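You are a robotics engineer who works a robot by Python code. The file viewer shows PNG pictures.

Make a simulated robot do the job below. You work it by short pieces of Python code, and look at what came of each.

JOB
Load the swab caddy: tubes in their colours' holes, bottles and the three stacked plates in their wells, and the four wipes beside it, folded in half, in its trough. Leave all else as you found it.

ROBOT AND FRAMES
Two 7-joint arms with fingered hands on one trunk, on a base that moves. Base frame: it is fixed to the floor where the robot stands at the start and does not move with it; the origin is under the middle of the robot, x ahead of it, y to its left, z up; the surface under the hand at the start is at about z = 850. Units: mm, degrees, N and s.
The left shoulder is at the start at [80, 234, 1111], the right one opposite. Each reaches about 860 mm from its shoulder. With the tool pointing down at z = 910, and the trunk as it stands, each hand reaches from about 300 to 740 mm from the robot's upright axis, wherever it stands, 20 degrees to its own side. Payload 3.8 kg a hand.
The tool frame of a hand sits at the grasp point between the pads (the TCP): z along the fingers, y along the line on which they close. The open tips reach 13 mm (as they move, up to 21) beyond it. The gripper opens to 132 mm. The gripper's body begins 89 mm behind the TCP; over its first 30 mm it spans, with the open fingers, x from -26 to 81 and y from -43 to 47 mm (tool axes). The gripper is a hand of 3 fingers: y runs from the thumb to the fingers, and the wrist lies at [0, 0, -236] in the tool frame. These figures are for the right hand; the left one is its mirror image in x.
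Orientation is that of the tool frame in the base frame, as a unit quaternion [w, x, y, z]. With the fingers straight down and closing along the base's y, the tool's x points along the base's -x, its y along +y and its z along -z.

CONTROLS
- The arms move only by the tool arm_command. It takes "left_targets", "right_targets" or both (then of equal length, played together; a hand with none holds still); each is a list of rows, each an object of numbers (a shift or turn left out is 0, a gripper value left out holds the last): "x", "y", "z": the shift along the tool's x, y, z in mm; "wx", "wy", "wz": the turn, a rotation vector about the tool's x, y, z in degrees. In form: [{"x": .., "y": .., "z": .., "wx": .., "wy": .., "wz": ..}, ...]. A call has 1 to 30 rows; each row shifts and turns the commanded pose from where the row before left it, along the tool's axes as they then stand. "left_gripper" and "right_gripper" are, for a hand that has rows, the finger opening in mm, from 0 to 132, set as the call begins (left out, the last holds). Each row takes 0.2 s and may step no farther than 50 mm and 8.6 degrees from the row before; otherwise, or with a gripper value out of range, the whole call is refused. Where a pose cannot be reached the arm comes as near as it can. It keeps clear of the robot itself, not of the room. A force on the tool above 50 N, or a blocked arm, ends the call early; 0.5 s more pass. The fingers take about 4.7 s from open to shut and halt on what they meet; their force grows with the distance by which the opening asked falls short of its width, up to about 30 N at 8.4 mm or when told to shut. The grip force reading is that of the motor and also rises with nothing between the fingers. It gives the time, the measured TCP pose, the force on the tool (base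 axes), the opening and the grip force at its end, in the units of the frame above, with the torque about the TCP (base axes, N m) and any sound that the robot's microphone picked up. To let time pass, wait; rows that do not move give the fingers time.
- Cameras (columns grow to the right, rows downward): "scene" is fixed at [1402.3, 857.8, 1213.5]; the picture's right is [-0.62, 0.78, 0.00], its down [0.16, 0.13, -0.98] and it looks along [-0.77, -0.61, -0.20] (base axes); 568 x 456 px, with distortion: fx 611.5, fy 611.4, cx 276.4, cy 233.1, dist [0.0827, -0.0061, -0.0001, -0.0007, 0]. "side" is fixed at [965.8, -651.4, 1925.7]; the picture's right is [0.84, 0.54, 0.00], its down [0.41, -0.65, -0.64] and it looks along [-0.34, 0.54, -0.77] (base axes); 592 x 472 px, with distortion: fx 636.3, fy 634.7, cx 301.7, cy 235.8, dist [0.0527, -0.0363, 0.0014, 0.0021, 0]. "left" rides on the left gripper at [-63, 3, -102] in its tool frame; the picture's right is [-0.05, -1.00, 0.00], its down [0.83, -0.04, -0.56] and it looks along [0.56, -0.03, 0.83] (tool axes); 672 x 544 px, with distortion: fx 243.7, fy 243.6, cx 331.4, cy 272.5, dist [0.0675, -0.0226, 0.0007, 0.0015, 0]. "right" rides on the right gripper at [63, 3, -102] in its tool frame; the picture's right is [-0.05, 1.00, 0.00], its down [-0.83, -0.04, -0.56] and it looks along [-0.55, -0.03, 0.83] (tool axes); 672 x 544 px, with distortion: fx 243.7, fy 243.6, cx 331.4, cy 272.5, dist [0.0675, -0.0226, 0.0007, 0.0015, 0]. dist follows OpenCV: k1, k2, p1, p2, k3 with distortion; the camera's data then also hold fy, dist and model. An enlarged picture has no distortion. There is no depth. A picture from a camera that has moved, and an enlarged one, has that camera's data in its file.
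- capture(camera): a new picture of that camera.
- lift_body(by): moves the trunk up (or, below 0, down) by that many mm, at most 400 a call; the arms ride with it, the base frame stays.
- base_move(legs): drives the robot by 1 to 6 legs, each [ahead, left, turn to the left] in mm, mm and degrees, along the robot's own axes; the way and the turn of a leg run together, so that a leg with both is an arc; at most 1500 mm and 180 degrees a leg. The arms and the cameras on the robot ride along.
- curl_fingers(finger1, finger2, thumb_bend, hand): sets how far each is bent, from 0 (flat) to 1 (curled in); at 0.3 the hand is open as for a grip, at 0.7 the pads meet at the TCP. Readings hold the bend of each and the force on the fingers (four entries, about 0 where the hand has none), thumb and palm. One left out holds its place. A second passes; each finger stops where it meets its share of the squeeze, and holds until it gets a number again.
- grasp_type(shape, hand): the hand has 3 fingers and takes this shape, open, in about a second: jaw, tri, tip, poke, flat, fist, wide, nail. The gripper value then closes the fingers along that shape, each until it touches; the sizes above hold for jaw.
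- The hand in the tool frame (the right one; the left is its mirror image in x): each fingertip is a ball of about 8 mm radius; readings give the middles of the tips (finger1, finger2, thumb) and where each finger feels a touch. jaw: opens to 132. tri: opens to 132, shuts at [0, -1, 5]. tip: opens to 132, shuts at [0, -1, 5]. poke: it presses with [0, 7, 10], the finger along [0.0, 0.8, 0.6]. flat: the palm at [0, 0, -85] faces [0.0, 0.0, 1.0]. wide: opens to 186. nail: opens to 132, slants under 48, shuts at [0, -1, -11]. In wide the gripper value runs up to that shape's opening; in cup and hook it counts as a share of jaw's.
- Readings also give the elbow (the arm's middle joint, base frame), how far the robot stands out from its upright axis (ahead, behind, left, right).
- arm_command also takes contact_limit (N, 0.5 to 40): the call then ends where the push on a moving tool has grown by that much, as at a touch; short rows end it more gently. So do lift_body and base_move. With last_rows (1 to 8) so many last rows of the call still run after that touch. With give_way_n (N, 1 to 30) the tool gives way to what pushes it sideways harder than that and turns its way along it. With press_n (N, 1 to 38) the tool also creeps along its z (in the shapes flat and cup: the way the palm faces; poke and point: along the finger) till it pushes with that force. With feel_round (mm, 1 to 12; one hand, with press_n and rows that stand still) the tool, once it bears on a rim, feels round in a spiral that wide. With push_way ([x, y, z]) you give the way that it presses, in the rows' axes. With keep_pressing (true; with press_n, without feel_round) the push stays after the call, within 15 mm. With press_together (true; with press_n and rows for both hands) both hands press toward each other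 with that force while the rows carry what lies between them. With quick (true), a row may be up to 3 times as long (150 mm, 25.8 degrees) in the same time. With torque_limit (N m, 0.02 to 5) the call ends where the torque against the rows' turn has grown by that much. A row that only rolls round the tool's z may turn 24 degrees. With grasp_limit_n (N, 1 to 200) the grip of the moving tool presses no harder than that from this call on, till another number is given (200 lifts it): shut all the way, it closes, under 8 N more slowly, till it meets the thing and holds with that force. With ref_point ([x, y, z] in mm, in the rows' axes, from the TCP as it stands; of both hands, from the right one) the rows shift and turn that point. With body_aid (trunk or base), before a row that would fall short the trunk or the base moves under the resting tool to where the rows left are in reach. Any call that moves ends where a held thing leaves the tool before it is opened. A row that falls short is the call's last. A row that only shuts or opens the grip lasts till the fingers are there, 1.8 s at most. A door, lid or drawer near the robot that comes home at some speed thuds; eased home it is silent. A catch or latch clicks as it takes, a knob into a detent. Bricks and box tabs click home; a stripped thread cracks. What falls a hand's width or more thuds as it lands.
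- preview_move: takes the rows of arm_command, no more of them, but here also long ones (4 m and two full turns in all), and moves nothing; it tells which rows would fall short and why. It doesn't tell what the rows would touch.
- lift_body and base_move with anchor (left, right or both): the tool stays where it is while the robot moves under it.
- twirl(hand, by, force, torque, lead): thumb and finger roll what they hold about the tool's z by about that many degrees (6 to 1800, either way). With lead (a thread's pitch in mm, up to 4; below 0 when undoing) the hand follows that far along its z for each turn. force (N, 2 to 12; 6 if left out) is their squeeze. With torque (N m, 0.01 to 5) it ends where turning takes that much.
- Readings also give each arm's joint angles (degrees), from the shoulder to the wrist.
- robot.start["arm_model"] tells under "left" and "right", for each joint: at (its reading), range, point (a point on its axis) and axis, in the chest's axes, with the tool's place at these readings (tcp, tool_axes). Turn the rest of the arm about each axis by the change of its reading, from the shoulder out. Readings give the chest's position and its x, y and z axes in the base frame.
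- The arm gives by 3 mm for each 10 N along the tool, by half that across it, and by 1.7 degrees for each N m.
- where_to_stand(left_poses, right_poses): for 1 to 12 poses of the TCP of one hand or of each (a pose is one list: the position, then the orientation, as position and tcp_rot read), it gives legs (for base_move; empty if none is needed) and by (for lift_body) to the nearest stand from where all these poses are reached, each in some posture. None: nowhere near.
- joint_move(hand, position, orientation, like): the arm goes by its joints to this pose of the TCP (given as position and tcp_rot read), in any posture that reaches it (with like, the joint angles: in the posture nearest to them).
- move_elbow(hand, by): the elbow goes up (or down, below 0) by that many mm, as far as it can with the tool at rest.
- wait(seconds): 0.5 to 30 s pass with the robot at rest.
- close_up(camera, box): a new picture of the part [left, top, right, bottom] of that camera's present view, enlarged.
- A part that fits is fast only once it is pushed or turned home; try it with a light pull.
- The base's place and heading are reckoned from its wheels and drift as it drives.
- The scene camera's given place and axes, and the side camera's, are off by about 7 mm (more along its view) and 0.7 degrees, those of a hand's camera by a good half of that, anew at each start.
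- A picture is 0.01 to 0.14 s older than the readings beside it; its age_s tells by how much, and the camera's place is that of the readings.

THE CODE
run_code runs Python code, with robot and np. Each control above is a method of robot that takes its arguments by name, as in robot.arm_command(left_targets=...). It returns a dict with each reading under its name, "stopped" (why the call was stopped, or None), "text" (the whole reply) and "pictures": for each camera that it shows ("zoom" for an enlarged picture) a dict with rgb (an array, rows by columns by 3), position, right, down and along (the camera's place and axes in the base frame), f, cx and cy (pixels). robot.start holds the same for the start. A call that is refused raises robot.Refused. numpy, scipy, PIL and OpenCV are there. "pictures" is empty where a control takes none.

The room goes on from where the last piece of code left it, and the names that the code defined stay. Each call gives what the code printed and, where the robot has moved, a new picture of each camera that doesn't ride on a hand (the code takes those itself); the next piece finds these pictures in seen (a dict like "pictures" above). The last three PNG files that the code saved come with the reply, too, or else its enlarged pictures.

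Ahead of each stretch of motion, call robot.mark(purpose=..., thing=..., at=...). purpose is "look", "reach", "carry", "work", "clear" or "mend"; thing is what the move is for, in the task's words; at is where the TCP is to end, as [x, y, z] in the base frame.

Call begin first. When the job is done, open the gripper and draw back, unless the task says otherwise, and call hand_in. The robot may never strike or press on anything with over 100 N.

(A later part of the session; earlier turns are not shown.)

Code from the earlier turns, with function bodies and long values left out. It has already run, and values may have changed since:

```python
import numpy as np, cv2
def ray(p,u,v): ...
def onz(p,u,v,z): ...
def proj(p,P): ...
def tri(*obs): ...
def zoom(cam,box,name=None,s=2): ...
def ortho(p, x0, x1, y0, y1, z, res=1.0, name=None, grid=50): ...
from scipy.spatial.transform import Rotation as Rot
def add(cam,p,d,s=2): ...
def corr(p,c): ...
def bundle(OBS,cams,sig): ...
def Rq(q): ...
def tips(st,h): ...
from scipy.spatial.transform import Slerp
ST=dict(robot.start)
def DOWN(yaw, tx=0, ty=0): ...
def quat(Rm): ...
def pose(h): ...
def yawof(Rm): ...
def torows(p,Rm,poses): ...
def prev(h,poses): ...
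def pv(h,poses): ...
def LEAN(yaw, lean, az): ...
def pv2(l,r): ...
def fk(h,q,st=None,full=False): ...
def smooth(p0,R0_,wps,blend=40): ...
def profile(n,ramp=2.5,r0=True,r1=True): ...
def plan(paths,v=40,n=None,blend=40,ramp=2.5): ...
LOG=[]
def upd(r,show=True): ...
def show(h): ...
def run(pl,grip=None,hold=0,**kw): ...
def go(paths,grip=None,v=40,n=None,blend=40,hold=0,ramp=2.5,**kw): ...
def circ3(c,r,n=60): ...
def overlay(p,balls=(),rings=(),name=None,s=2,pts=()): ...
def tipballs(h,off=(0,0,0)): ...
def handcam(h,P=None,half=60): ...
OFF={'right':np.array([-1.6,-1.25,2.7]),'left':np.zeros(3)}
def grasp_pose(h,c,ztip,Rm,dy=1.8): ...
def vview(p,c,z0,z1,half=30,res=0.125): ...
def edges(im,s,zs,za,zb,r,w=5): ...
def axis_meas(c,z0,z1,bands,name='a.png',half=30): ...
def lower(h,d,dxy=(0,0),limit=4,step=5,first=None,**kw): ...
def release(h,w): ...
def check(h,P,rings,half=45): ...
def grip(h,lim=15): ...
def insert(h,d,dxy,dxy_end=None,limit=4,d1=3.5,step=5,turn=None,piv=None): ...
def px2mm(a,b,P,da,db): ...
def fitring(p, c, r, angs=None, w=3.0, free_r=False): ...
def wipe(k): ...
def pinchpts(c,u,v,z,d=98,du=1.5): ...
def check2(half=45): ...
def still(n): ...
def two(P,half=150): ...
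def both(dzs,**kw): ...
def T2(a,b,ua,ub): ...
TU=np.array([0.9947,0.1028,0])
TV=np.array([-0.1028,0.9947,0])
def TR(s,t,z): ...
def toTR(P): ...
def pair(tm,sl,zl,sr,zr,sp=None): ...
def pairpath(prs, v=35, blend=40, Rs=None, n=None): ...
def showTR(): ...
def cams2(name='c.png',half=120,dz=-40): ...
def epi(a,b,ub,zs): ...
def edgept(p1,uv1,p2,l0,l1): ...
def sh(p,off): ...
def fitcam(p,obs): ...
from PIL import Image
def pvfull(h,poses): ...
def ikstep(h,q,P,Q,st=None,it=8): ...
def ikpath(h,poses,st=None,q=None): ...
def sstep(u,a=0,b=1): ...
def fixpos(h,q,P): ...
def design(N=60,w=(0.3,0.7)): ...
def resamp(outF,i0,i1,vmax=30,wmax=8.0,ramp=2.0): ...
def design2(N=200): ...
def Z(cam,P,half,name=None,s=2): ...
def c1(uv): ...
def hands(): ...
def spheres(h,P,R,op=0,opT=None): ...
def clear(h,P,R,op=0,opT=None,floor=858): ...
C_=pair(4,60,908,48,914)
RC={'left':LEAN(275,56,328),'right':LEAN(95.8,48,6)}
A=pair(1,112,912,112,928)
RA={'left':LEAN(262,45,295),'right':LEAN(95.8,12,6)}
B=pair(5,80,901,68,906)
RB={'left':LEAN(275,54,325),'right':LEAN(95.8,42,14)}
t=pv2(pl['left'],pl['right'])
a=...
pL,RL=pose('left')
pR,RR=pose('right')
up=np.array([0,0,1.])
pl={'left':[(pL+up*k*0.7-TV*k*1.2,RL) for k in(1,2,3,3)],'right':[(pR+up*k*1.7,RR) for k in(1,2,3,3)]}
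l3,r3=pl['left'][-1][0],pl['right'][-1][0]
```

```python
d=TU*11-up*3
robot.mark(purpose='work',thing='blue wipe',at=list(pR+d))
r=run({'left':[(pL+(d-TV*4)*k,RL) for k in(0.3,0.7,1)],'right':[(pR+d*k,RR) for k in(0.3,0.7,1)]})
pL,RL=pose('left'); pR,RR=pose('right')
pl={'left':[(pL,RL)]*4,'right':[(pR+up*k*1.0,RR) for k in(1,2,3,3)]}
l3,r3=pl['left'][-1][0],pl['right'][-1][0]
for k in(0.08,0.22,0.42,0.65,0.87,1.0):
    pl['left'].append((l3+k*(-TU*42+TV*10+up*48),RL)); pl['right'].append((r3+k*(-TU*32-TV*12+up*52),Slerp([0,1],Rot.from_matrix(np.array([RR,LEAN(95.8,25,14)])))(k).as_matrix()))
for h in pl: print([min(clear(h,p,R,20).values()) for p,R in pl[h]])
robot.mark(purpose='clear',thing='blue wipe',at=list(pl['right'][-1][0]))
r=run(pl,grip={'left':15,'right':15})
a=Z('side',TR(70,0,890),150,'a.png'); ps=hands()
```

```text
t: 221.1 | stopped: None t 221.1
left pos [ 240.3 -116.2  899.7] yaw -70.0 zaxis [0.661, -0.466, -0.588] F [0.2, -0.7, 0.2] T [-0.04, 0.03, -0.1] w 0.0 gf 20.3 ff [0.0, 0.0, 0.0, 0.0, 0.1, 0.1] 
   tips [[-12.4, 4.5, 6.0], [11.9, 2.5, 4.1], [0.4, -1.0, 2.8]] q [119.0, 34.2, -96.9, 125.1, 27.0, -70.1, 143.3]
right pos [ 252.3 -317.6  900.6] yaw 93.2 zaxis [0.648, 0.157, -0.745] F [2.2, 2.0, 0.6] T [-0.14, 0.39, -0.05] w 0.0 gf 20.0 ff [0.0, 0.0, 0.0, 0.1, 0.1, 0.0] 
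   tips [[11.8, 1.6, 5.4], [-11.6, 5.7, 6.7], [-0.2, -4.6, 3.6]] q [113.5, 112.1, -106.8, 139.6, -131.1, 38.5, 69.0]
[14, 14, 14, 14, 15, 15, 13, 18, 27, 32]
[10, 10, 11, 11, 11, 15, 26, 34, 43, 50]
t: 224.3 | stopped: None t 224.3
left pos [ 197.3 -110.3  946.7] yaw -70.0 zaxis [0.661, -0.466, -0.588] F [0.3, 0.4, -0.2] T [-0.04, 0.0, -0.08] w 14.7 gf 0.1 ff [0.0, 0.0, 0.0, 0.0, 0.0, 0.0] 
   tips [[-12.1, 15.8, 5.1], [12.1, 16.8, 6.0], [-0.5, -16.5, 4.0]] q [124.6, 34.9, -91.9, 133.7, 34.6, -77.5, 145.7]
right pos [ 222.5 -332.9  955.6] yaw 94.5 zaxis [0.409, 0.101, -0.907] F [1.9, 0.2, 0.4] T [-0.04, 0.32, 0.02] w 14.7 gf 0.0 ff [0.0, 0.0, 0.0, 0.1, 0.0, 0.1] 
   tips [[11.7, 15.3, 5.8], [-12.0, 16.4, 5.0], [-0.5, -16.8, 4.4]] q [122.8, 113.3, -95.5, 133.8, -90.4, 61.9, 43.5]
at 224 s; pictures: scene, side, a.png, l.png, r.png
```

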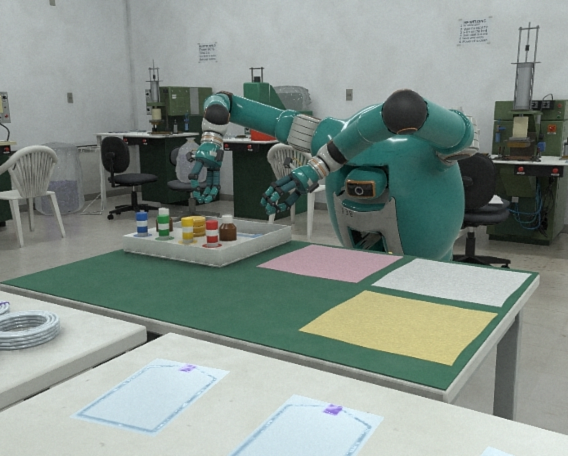

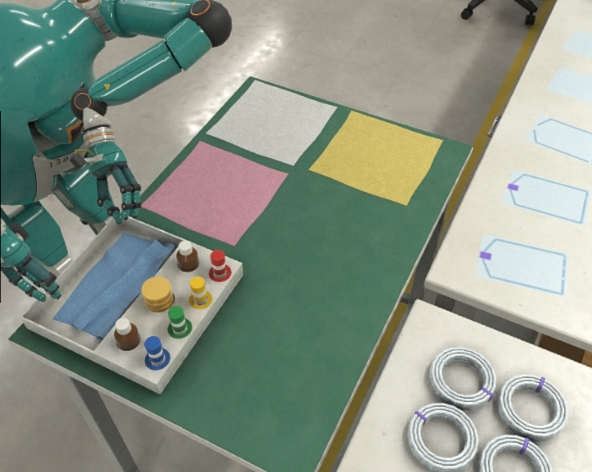

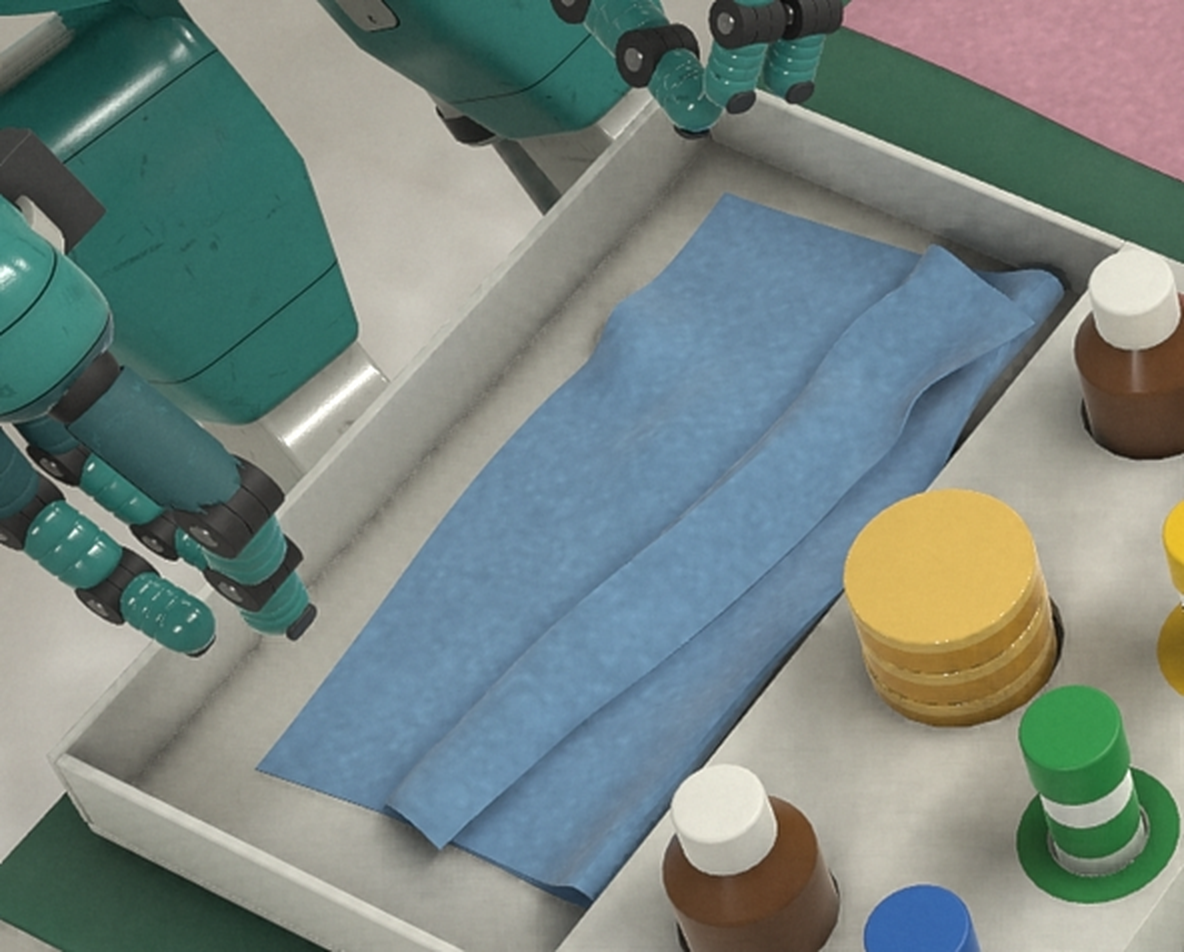

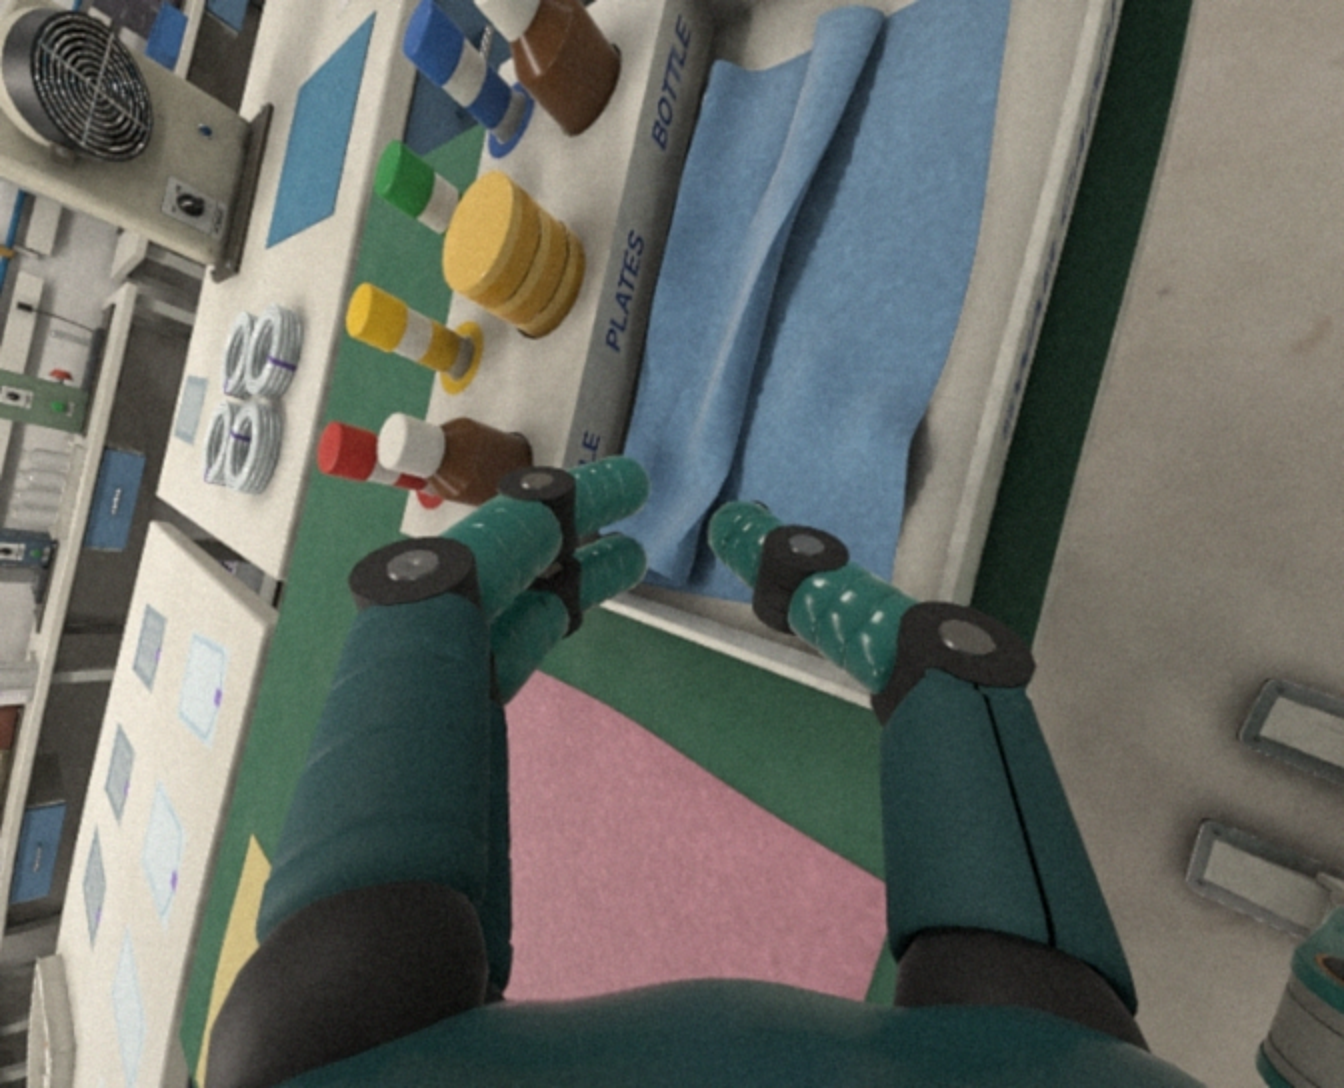

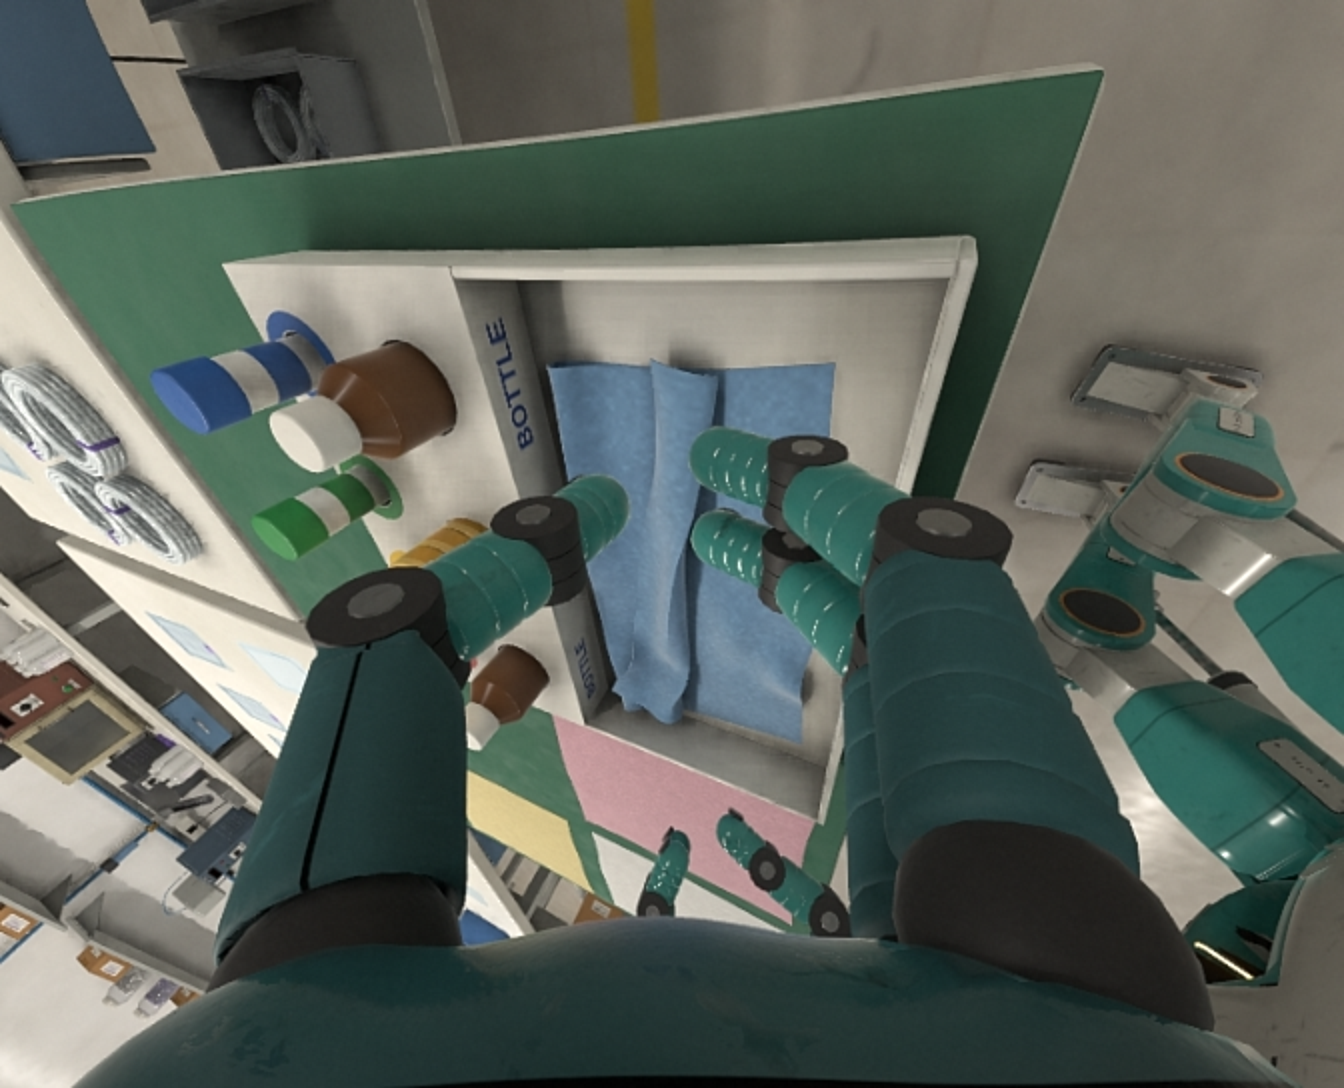

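```python
def hc(h):
    p=dict(ps[h]); p['position']=np.array(p['position'])+OFF[h]; return p
pr,plf=hc('right'),hc('left')
def T(*obs):
    X,res=tri(*[(p,*c1(uv)) for p,uv in obs]); return toTR(X),res
print('BR',T((a,(257,769)),(pr,(834,364))))
print('BL',T((a,(726,193)),(pr,(801,742))))
print('hemR',T((a,(440,851)),(pr,(652,358))))
print('noseR',T((a,(385,808)),(pr,(718,375))))
print('foldR',T((a,(590,903)),(pr,(549,366))))
print('hemL',T((a,(1033,323)),(pr,(614,692))))
print('noseL',T((a,(935,245)),(pr,(681,720))))
z=robot.close_up(camera='right',box=[240,150,440,390])['pictures']['zoom']; Image.fromarray(z['rgb']).resize((z['rgb'].shape[1]*2,z['rgb'].shape[0]*2)).save('r.png'); zr=z
z=robot.close_up(camera='left',box=[270,0,520,320])['pictures']['zoom']; Image.fromarray(z['rgb']).resize((z['rgb'].shape[1]*2,z['rgb'].shape[0]*2)).save('l.png'); zl=z
a2=Z('side',TR(110,100,870),60,'a.png')
```

```text
BR (array([  25.4, -113.8,  856.5]), [1.4, 1.4])
BL (array([ 14.1, 130.4, 853.9]), [1.6, 1.6])
hemR (array([  95.5, -114.3,  862.8]), [1.4, 1.4])
noseR (array([  68.8, -108. ,  858.1]), [1.2, 1.2])
foldR (array([ 146.1, -109.2,  865.1]), [0.8, 0.8])
hemL (array([144.3, 120. , 871.5]), [0.6, 0.6])
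noseL (array([ 95.1, 135.8, 865.5]), [1.2, 1.2])
at 224 s; pictures: r.png, l.png, a.png
```

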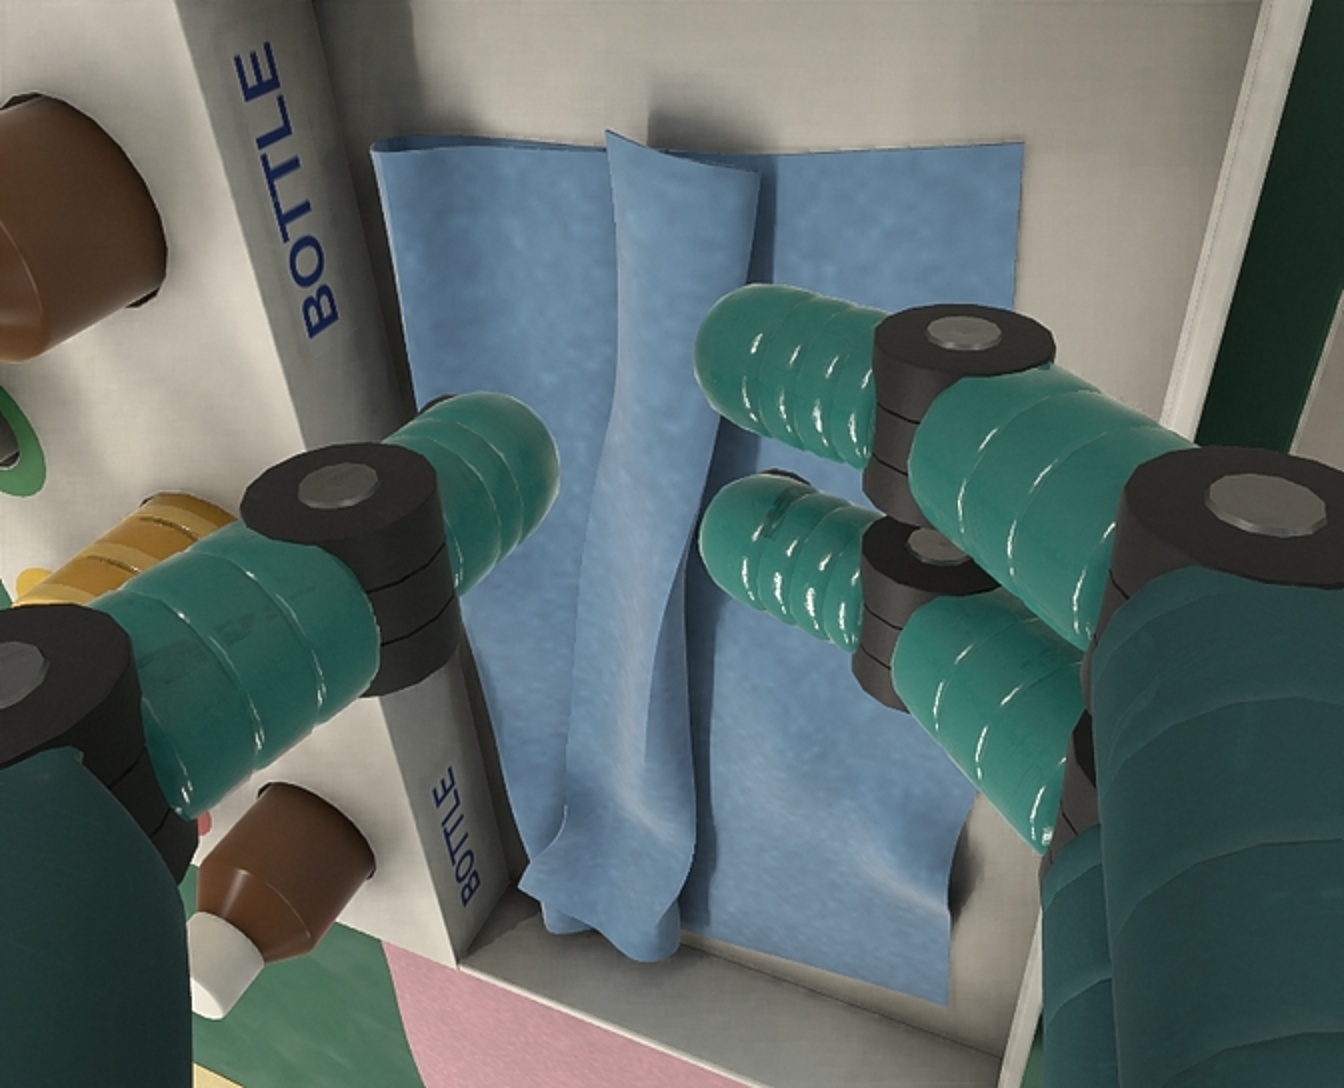

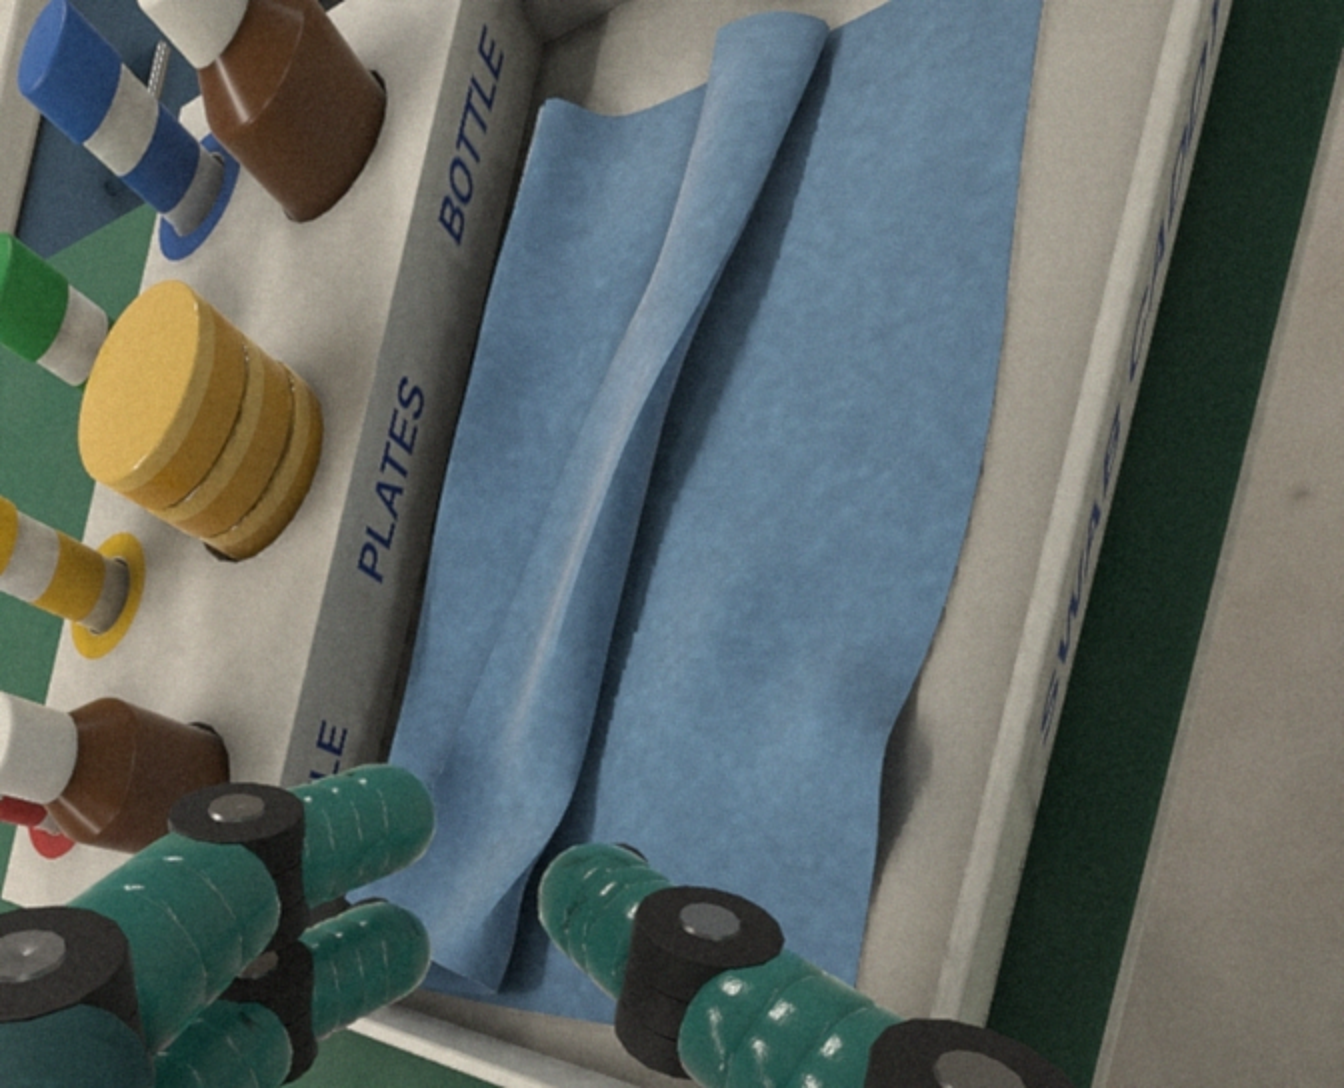

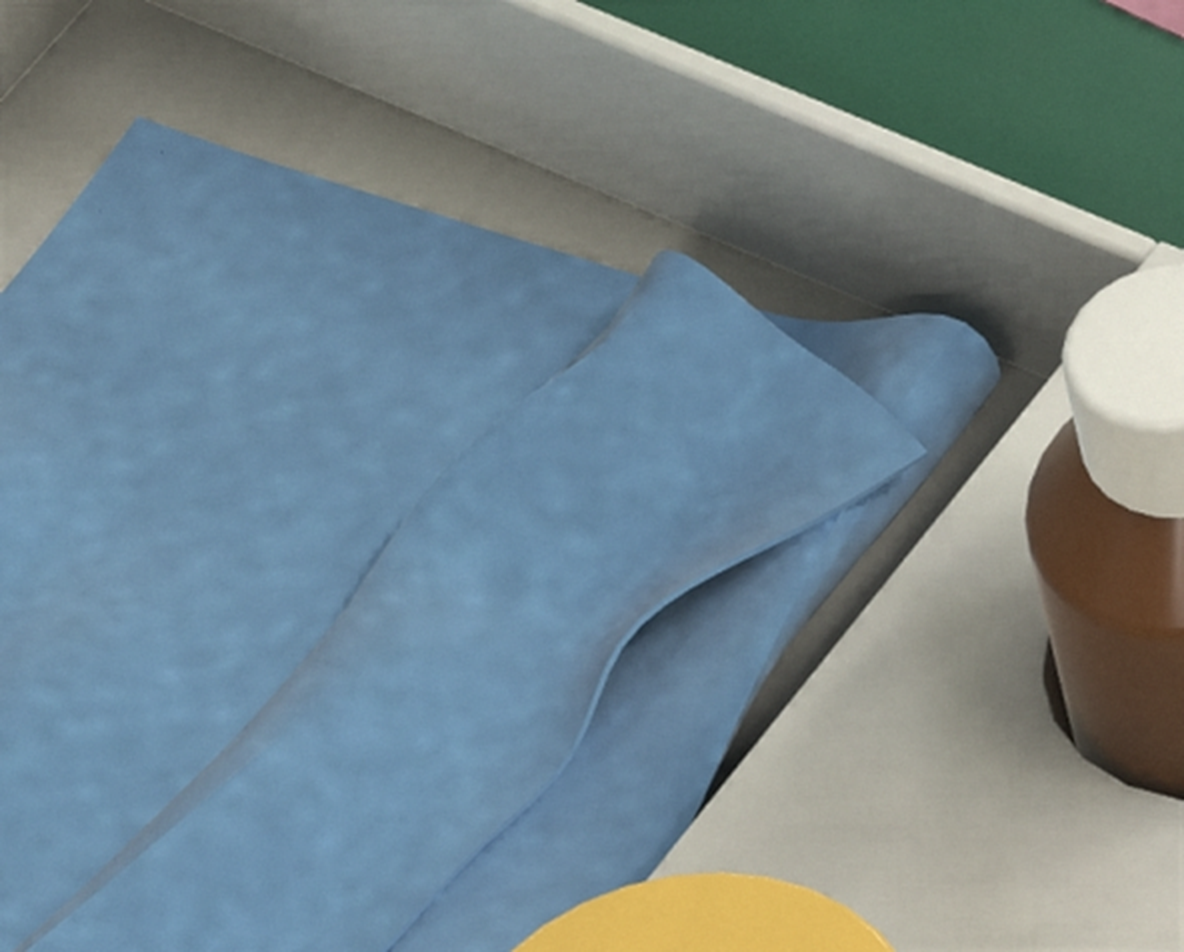

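```python
for uv in((925,452),(740,560),(640,630),(600,690),(570,760),(480,850),(390,950)): print('edge',toTR(onz(a2,*c1(uv),866)),toTR(onz(a2,*c1(uv),872)))
for uv in((1000,375),(780,640),(720,770)): print('fold',toTR(onz(a2,*c1(uv),866)))
for uv in((500,790),(570,725),(660,660),(760,580)): print('edgeR',toTR(onz(a,*c1(uv),864)))
for i,l in enumerate(LOG):
    if 'left_position' in l and l['left_position'][2]<935 and l['left_position'][1]>100:
        print(i,l.get('t'),l['text'].split('\n')[0][:150])
        for h in('left','right'): print('   ',h,l[h+'_position'],l.get(h+'_force'),l.get(h+'_wrist_torque'),'w',l[h+'_gripper_width'],'ff',l.get(h+'_finger forces'),l.get(h+'_bend'),tips(l,h).round(1).tolist(),l.get(h+'_touch'))
```

```text
edge [141.1 123.7 866. ] [144.7 120.1 872. ]
edge [130.3  99.3 866. ] [133.9  95.9 872. ]
edge [125.6  84.8 866. ] [129.2  81.4 872. ]
edge [126.5  75.  866. ] [130.1  71.7 872. ]
edge [129.5  64.5 866. ] [133.1  61.3 872. ]
edge [127.6  48.5 866. ] [131.2  45.3 872. ]
edge [126.7  31.4 866. ] [130.3  28.4 872. ]
fold [142.6 138.1 866. ]
fold [141.8  91.2 866. ]
fold [146.6  71.4 866. ]
edgeR [ 98.4 -89.2 864. ]
edgeR [102.6 -62.1 864. ]
edgeR [112.2 -31.7 864. ]
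edgeR [121.4   5.3 864. ]
54 115.9 t: 115.9
    left [528.8, 244.5, 877.8] [0.4, 0.5, 0.3] [-0.07, 0.06, 0.01] w 42.6 ff [0.0, 0.1, 0.1, 0.1, 0.1, 0.1] [0.57, 0.56, 0.57] [[497.4, 253.6, 872.6], [499.5, 229.3, 871.8], [560.0, 247.4, 873.3]] None
    right [549.6, 45.3, 872.5] [1.4, -0.4, 0.7] [0.06, 0.23, 0.0] w 44.4 ff [0.0, 0.0, 0.0, 0.0, 0.0, 0.0] [0.57, 0.57, 0.56] [[520.8, 29.9, 867.4], [518.9, 54.1, 867.0], [580.4, 48.8, 868.3]] None
55 117.8 t: 117.8
    left [528.8, 244.9, 864.8] [0.7, 0.3, 1.2] [-0.04, 0.15, 0.01] w 42.6 ff [0.0, 0.1, 0.0, 0.0, 0.0, 0.0] [0.57, 0.56, 0.57] [[497.4, 254.0, 859.6], [499.5, 229.7, 858.8], [560.0, 247.8, 860.3]] None
    right [549.5, 45.2, 861.6] [1.7, -0.4, 0.4] [0.06, 0.29, 0.0] w 44.4 ff [0.0, 0.1, 0.1, 0.0, 0.0, 0.0] [0.57, 0.57, 0.56] [[520.7, 29.8, 856.6], [518.8, 54.0, 856.2], [580.3, 48.7, 857.3]] None
56 119.3 t: 119.3
    left [528.5, 244.6, 864.0] [0.0, 1.0, 3.7] [-0.08, 0.18, -0.02] w 43.2 ff [0.0, 0.0, 0.0, 0.0, 0.0, 0.0] [0.57, 0.56, 0.57] [[498.0, 253.8, 858.2], [499.7, 229.9, 858.3], [559.7, 247.5, 859.4]] None
    right [549.3, 45.3, 860.4] [1.8, -0.5, 3.9] [0.02, 0.29, 0.0] w 44.6 ff [0.0, 0.0, 0.0, 0.1, 0.1, 0.0] [0.57, 0.57, 0.56] [[520.5, 29.9, 855.4], [518.6, 54.1, 855.0], [580.1, 48.8, 856.1]] None
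57 123.7 t: 123.7
    left [528.4, 244.0, 864.2] [0.3, -0.1, 3.8] [-0.05, 0.09, -0.01] w 2.1 ff [0.0, 0.1, 0.0, 0.1, 0.0, 0.0] [0.69, 0.69, 0.7] [[514.4, 255.0, 862.3], [519.3, 231.0, 859.4], [528.2, 243.7, 862.9]] None
    right [548.8, 46.8, 861.5] [1.2, 1.4, 4.2] [0.15, 0.21, 0.02] w 1.8 ff [0.0, 0.1, 0.0, 0.0, 0.0, 0.0] [0.7, 0.74, 0.73] [[540.1, 33.8, 861.2], [549.7, 59.2, 857.8], [551.5, 47.2, 860.2]] None
at 224 s; pictures: none, as the robot has not moved
```

```python
def rake(sT,sF,z,tT=80,lean=12):
    # right hand open 132: thumb tip at s=sT, near finger tip at s=sF, near finger's middle at height z
    psi=185.8-np.degrees(np.arcsin((sT-sF-12)/149)); R=LEAN(psi,lean,5.8)
    P=TR(sT,tT,0)-R@np.array([0,-75,4.]); P[2]=z-(R@np.array([-12,74,5.]))[2]
    return P-OFF['right'],R
H1=rake(137,112,892); print(H1[0])
cP,uP,vP=wipe('P'); print(cP,uP,vP)
ppP=pinchpts(cP,uP,vP,905,d=98,du=0); psiP=np.degrees(np.arctan2(vP[1],vP[0])); print(psiP)
RLp=DOWN(psiP+180)
pL,RL=pose('left'); pR,RR=pose('right')
mid=rake(75,60,950,tT=50)
paths={'right':[(TR(55,-70,962)-OFF['right'],LEAN(135,18,8),40),(mid[0],mid[1],40),(H1[0]+[-8,0,25],H1[1],12),H1],
       'left':[(pL+[0,110,25],LEAN(274,35,325),60),(ppP['left']+[0,0,20],RLp,20),(ppP['left'],RLp)]}
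pl=plan(paths,n=20)
# left leaves first
plL=plan({'left':paths['left']},n=15)['left']; pl['left']=plL+[plL[-1]]*5
print(pv2(pl['left'],pl['right']))
print([min(clear('right',p,R,min(117,5.6*(i+1))+20).values()) for i,(p,R) in enumerate(pl['right'])])
print([round(float(np.linalg.norm(a_[0]-b_[0]))) for a_,b_ in zip(pl['left'],pl['right'])])
print(max(np.linalg.norm([r_['wx'],r_['wy'],r_['wz']]) for h in pl for r_ in torows(*pose(h),pl[h])),max(np.linalg.norm([r_['x'],r_['y'],r_['z']]) for h in pl for r_ in torows(*pose(h),pl[h])))
```

```text
[ 292.5 -212.5  898.2]
[248.5 114.4 849.7] [1.  0.1 0. ] [-0.1  1.   0. ]
95.36398543284383
every row is in reach
[49, 49, 48, 48, 48, 48, 49, 49, 50, 51, 53, 55, 58, 62, 67, 67, 67, 42, 23, 17]
[231, 246, 267, 289, 310, 330, 350, 371, 392, 414, 436, 457, 473, 480, 476, 471, 453, 436, 433, 433]
5.924633565097372 32.56647579307077
at 224 s; pictures: scene, side
```

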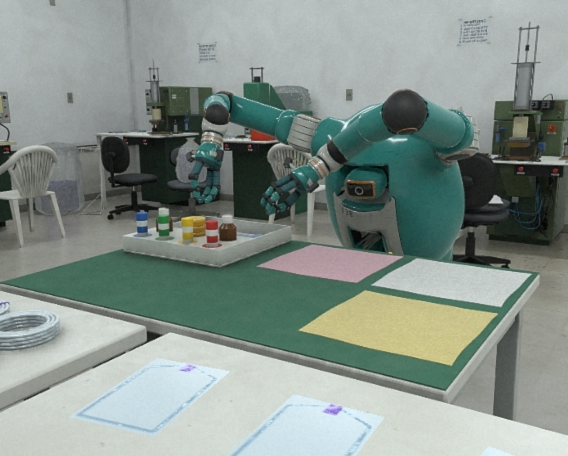

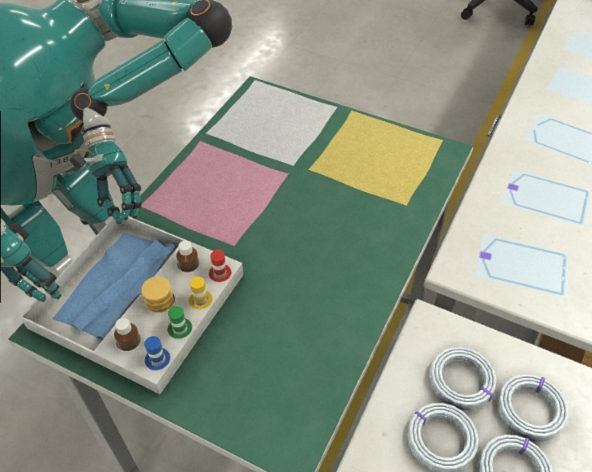

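```python
H1=rake(137,112,884)
paths['right']=[(TR(55,-70,962)-OFF['right'],LEAN(135,18,8),40),(mid[0],mid[1],40),(H1[0]+[-6,0,28],H1[1],12),H1]
pl['right']=plan({'right':paths['right']},n=20)['right']
robot.mark(purpose='mend',thing='blue wipe',at=list(H1[0]))
r=run(pl,grip={'left':44,'right':132},hold=1)
print([toTR(t_+OFF['right']) for t_ in tips(ST,'right')])
a=Z('side',TR(100,0,880),130,'a.png'); b=Z('scene',TR(100,0,900),120,'b.png'); p=robot.capture(camera='right')['pictures']['right']; Image.fromarray(p['rgb']).resize((1344,1088),Image.BICUBIC).save('r.png')
```

```text
t: 228.7 | stopped: None t 228.7
right pos [ 291.7 -212.9  889.8] yaw -178.7 zaxis [0.205, 0.022, -0.979] F [2.2, -0.2, 1.0] T [0.02, 0.39, 0.0] w 131.1 gf 0.0 ff [0.0, 0.1, 0.1, 0.1, 0.0, 0.1] 
   tips [[12.1, 74.8, 4.7], [-11.1, 74.1, 5.0], [0.0, -74.9, 3.6]] q [123.5, 76.1, -101.6, 114.9, -88.9, 65.2, -26.4]
left pos [237.9 217.  907. ] yaw -84.6 zaxis [-0.001, 0.001, -1.0] F [0.4, 0.3, 0.2] T [-0.03, 0.05, -0.01] w 42.8 gf 0.1 ff [0.0, 0.0, 0.0, 0.1, 0.1, 0.1] 
   tips [[-12.3, 30.3, 6.2], [12.3, 29.9, 5.8], [-0.7, -30.7, 4.1]] q [125.1, 76.6, -99.4, 115.1, 104.0, -74.8, 65.9]
[array([135.5, -70.6, 888.8]), array([113. , -67.9, 883.8]), array([135.6,  79.6, 890.1])]
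at 229 s; pictures: scene, side, a.png, b.png, r.png
```

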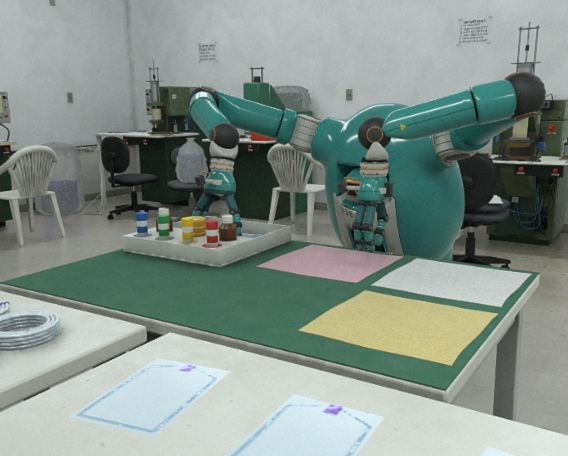

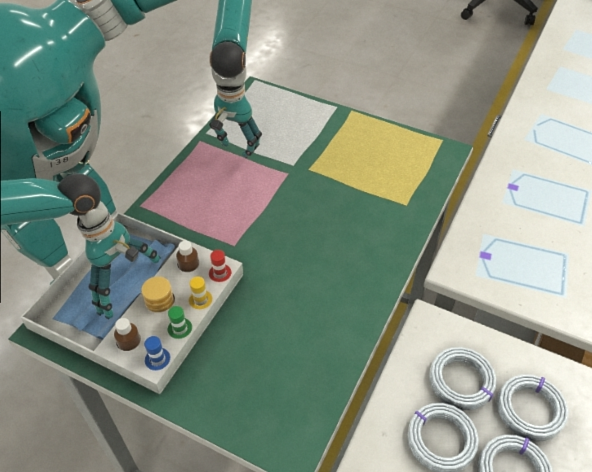

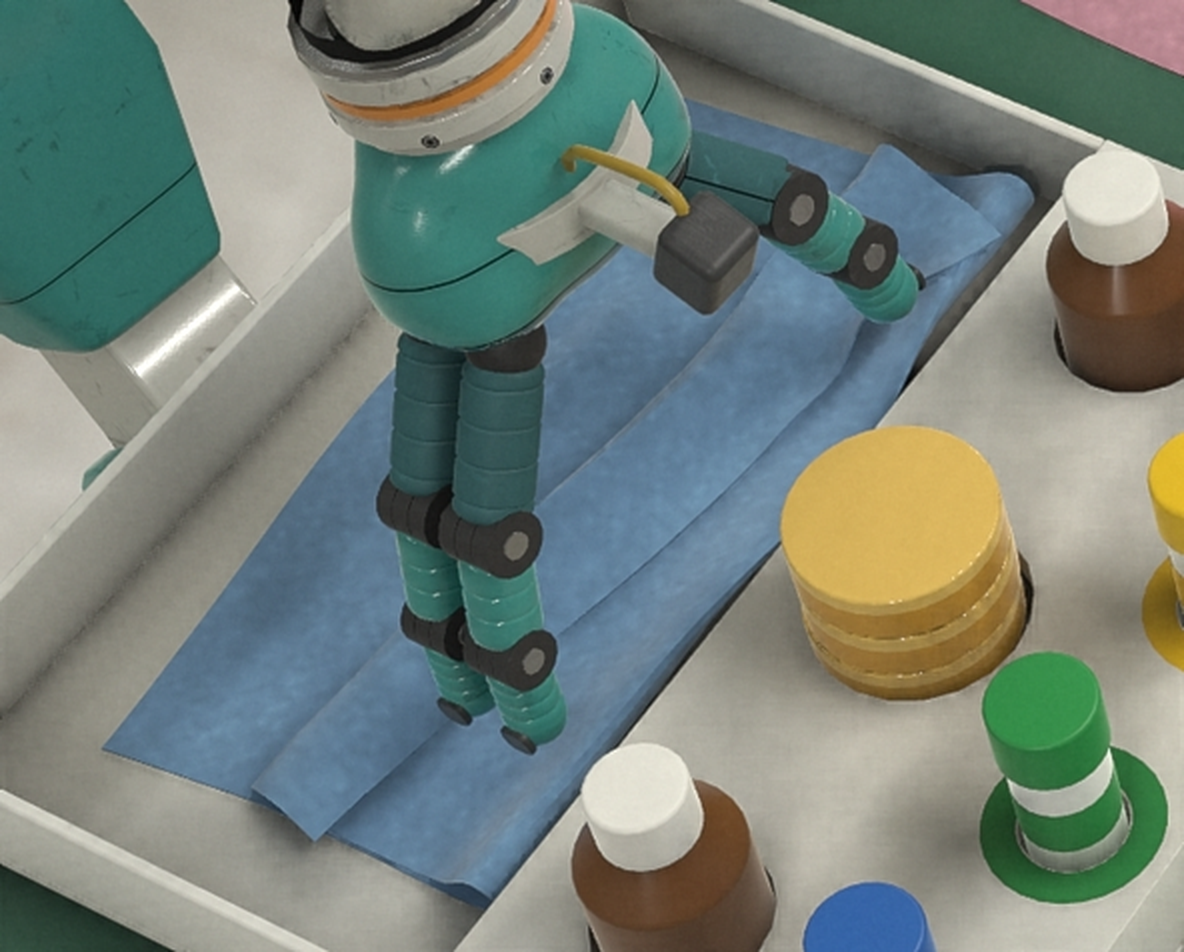

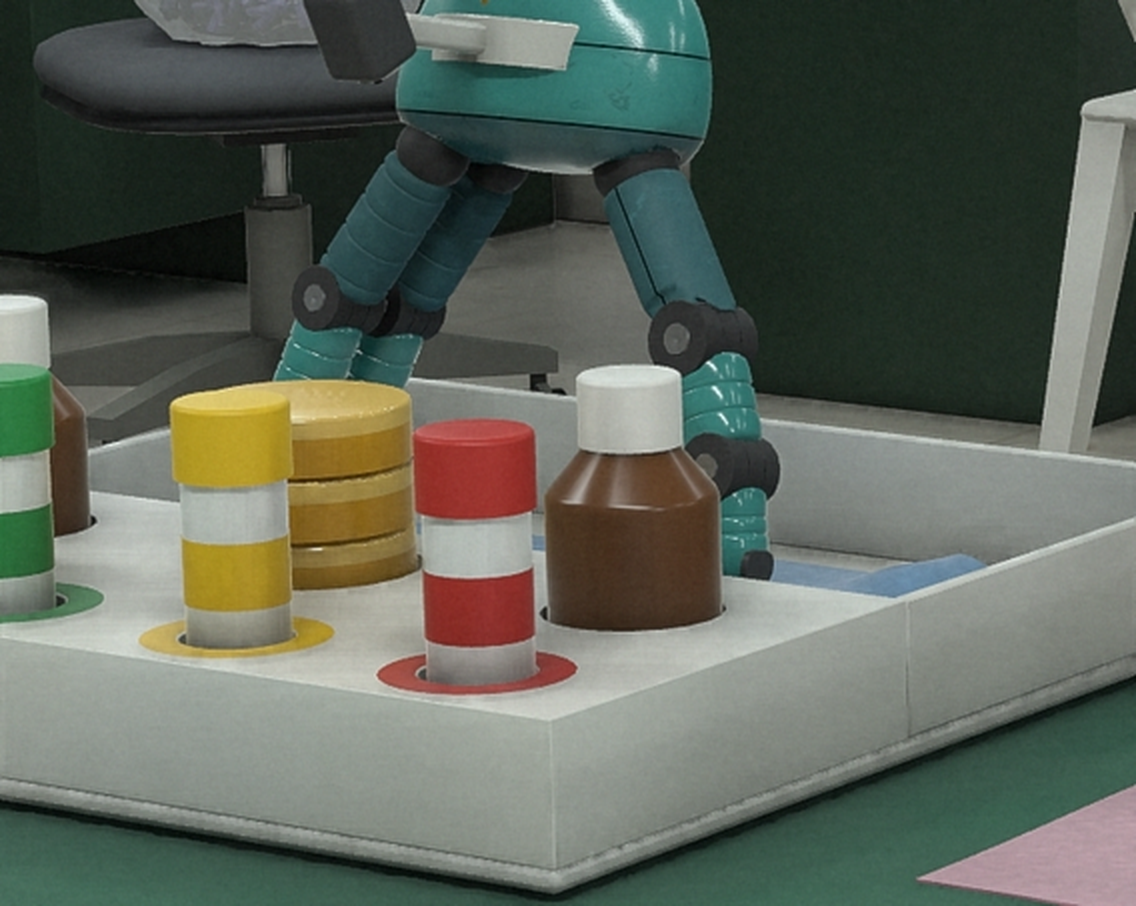

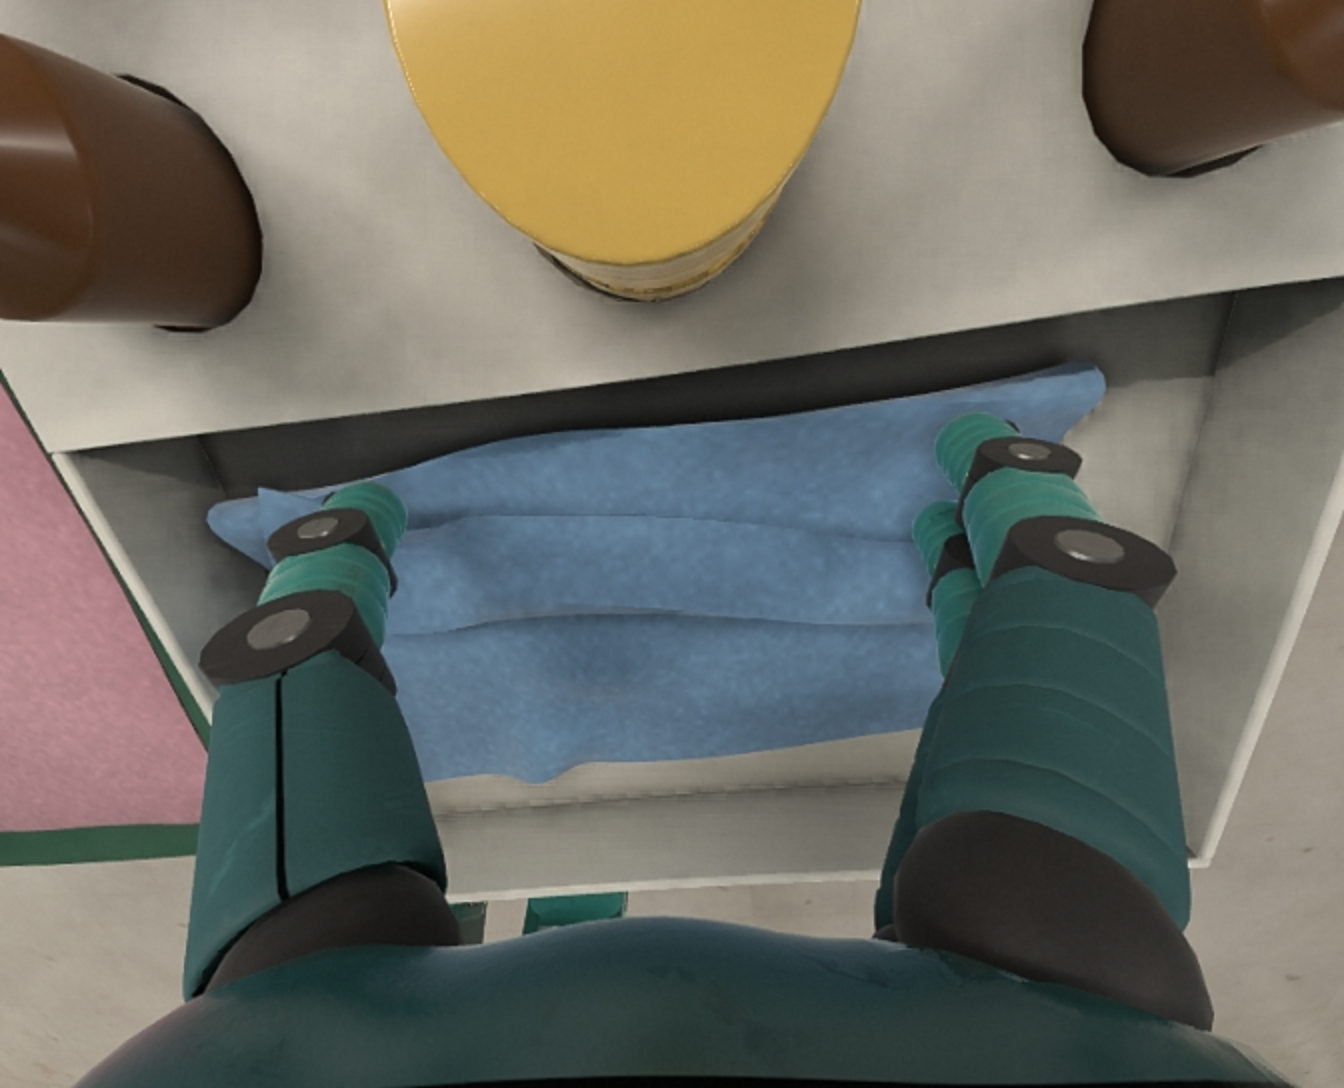

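```python
for t_ in tips(ST,'right'): print((proj(a,t_+OFF['right'])[0]+.5)*2-.5,(proj(b,t_+OFF['right'])[0]+.5)*2-.5)
pR,RR=pose('right')
Rn=Rot.from_rotvec(np.radians(-0.6)*TU).as_matrix()@RR
print((Rn@np.array([0,-75,4.]))[2]-(Rn@np.array([-12,74,5.]))[2])
poses=[(pR+TU*2.5-up*7,Rn)]+[(pR+TU*2.5-up*(7+2.5*k),Rn) for k in range(1,9)]
poses+=[(poses[-1][0]+up*2.5,Rn)]
robot.mark(purpose='mend',thing='blue wipe',at=list(poses[-1][0]))
r=run({'right':poses},contact_limit=2.0,last_rows=1)
print(r['text'][:600])
print([toTR(t_+OFF['right']) for t_ in tips(ST,'right')])
a=Z('side',TR(100,0,880),130,'a.png'); p=robot.capture(camera='right')['pictures']['right']; Image.fromarray(p['rgb']).resize((1344,1088),Image.BICUBIC).save('r.png')
```

```text
[526.3 719. ] [274.5 498.3]
[464.8 688.2] [337.6 502.8]
[875.3 288.4] [737.7 553.8]
4.549695393269211
t: 231.4 | stopped: None t 231.4
right pos [ 294.1 -212.   873.1] yaw -178.8 zaxis [0.211, 0.014, -0.977] F [-0.1, -0.1, 0.0] T [0.02, -0.02, 0.0] w 131.1 gf 0.0 ff [0.0, 0.0, 0.0, 0.0, 0.1, 0.0] 
   tips [[12.1, 74.8, 4.7], [-11.1, 74.1, 5.0], [0.0, -74.9, 3.6]] q [121.5, 74.9, -101.9, 114.6, -91.5, 63.8, -25.0]
t: 231.4
left_position: [237.8, 217.1, 907.1]
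left_tcp_rot: [-0.001, 0.673, 0.74, 0.0]
left_force: [0.5, 0.1, 0.2]
left_wrist_torque: [0.01, 0.09, 0.0]
left_gripper_width: 42.8
left_grasp_force: 0.1
left_shape: tip
left_bend: [0.57, 0.57, 0.57]
left_finger forces: [0.0, 0.0, 0.1, 0.0, 0.0, 0.1]
left_fingertips: [[-12.3, 30.3, 6.2], [12.3, 29.9, 5.8], [-0.7, -30.7, 4.1]]
left_joint angles: [125.1, 76.6, -99.4, 115.1, 104.0, -74.8, 65.9]
left_elbow: [71.2, 453.9, 1215.9]
right_position: [294.1, -212.0, 873.1]
right_tcp_rot: [-0.006, 0.994, 0.01, 0.106]
right_force: [-0.1, -0.1, 0.0]
right_wrist_
[array([137.9, -69.9, 872.8]), array([115.5, -67.3, 867.6]), array([138.2,  80.3, 872.8])]
at 231 s; pictures: scene, side, a.png, r.png
```

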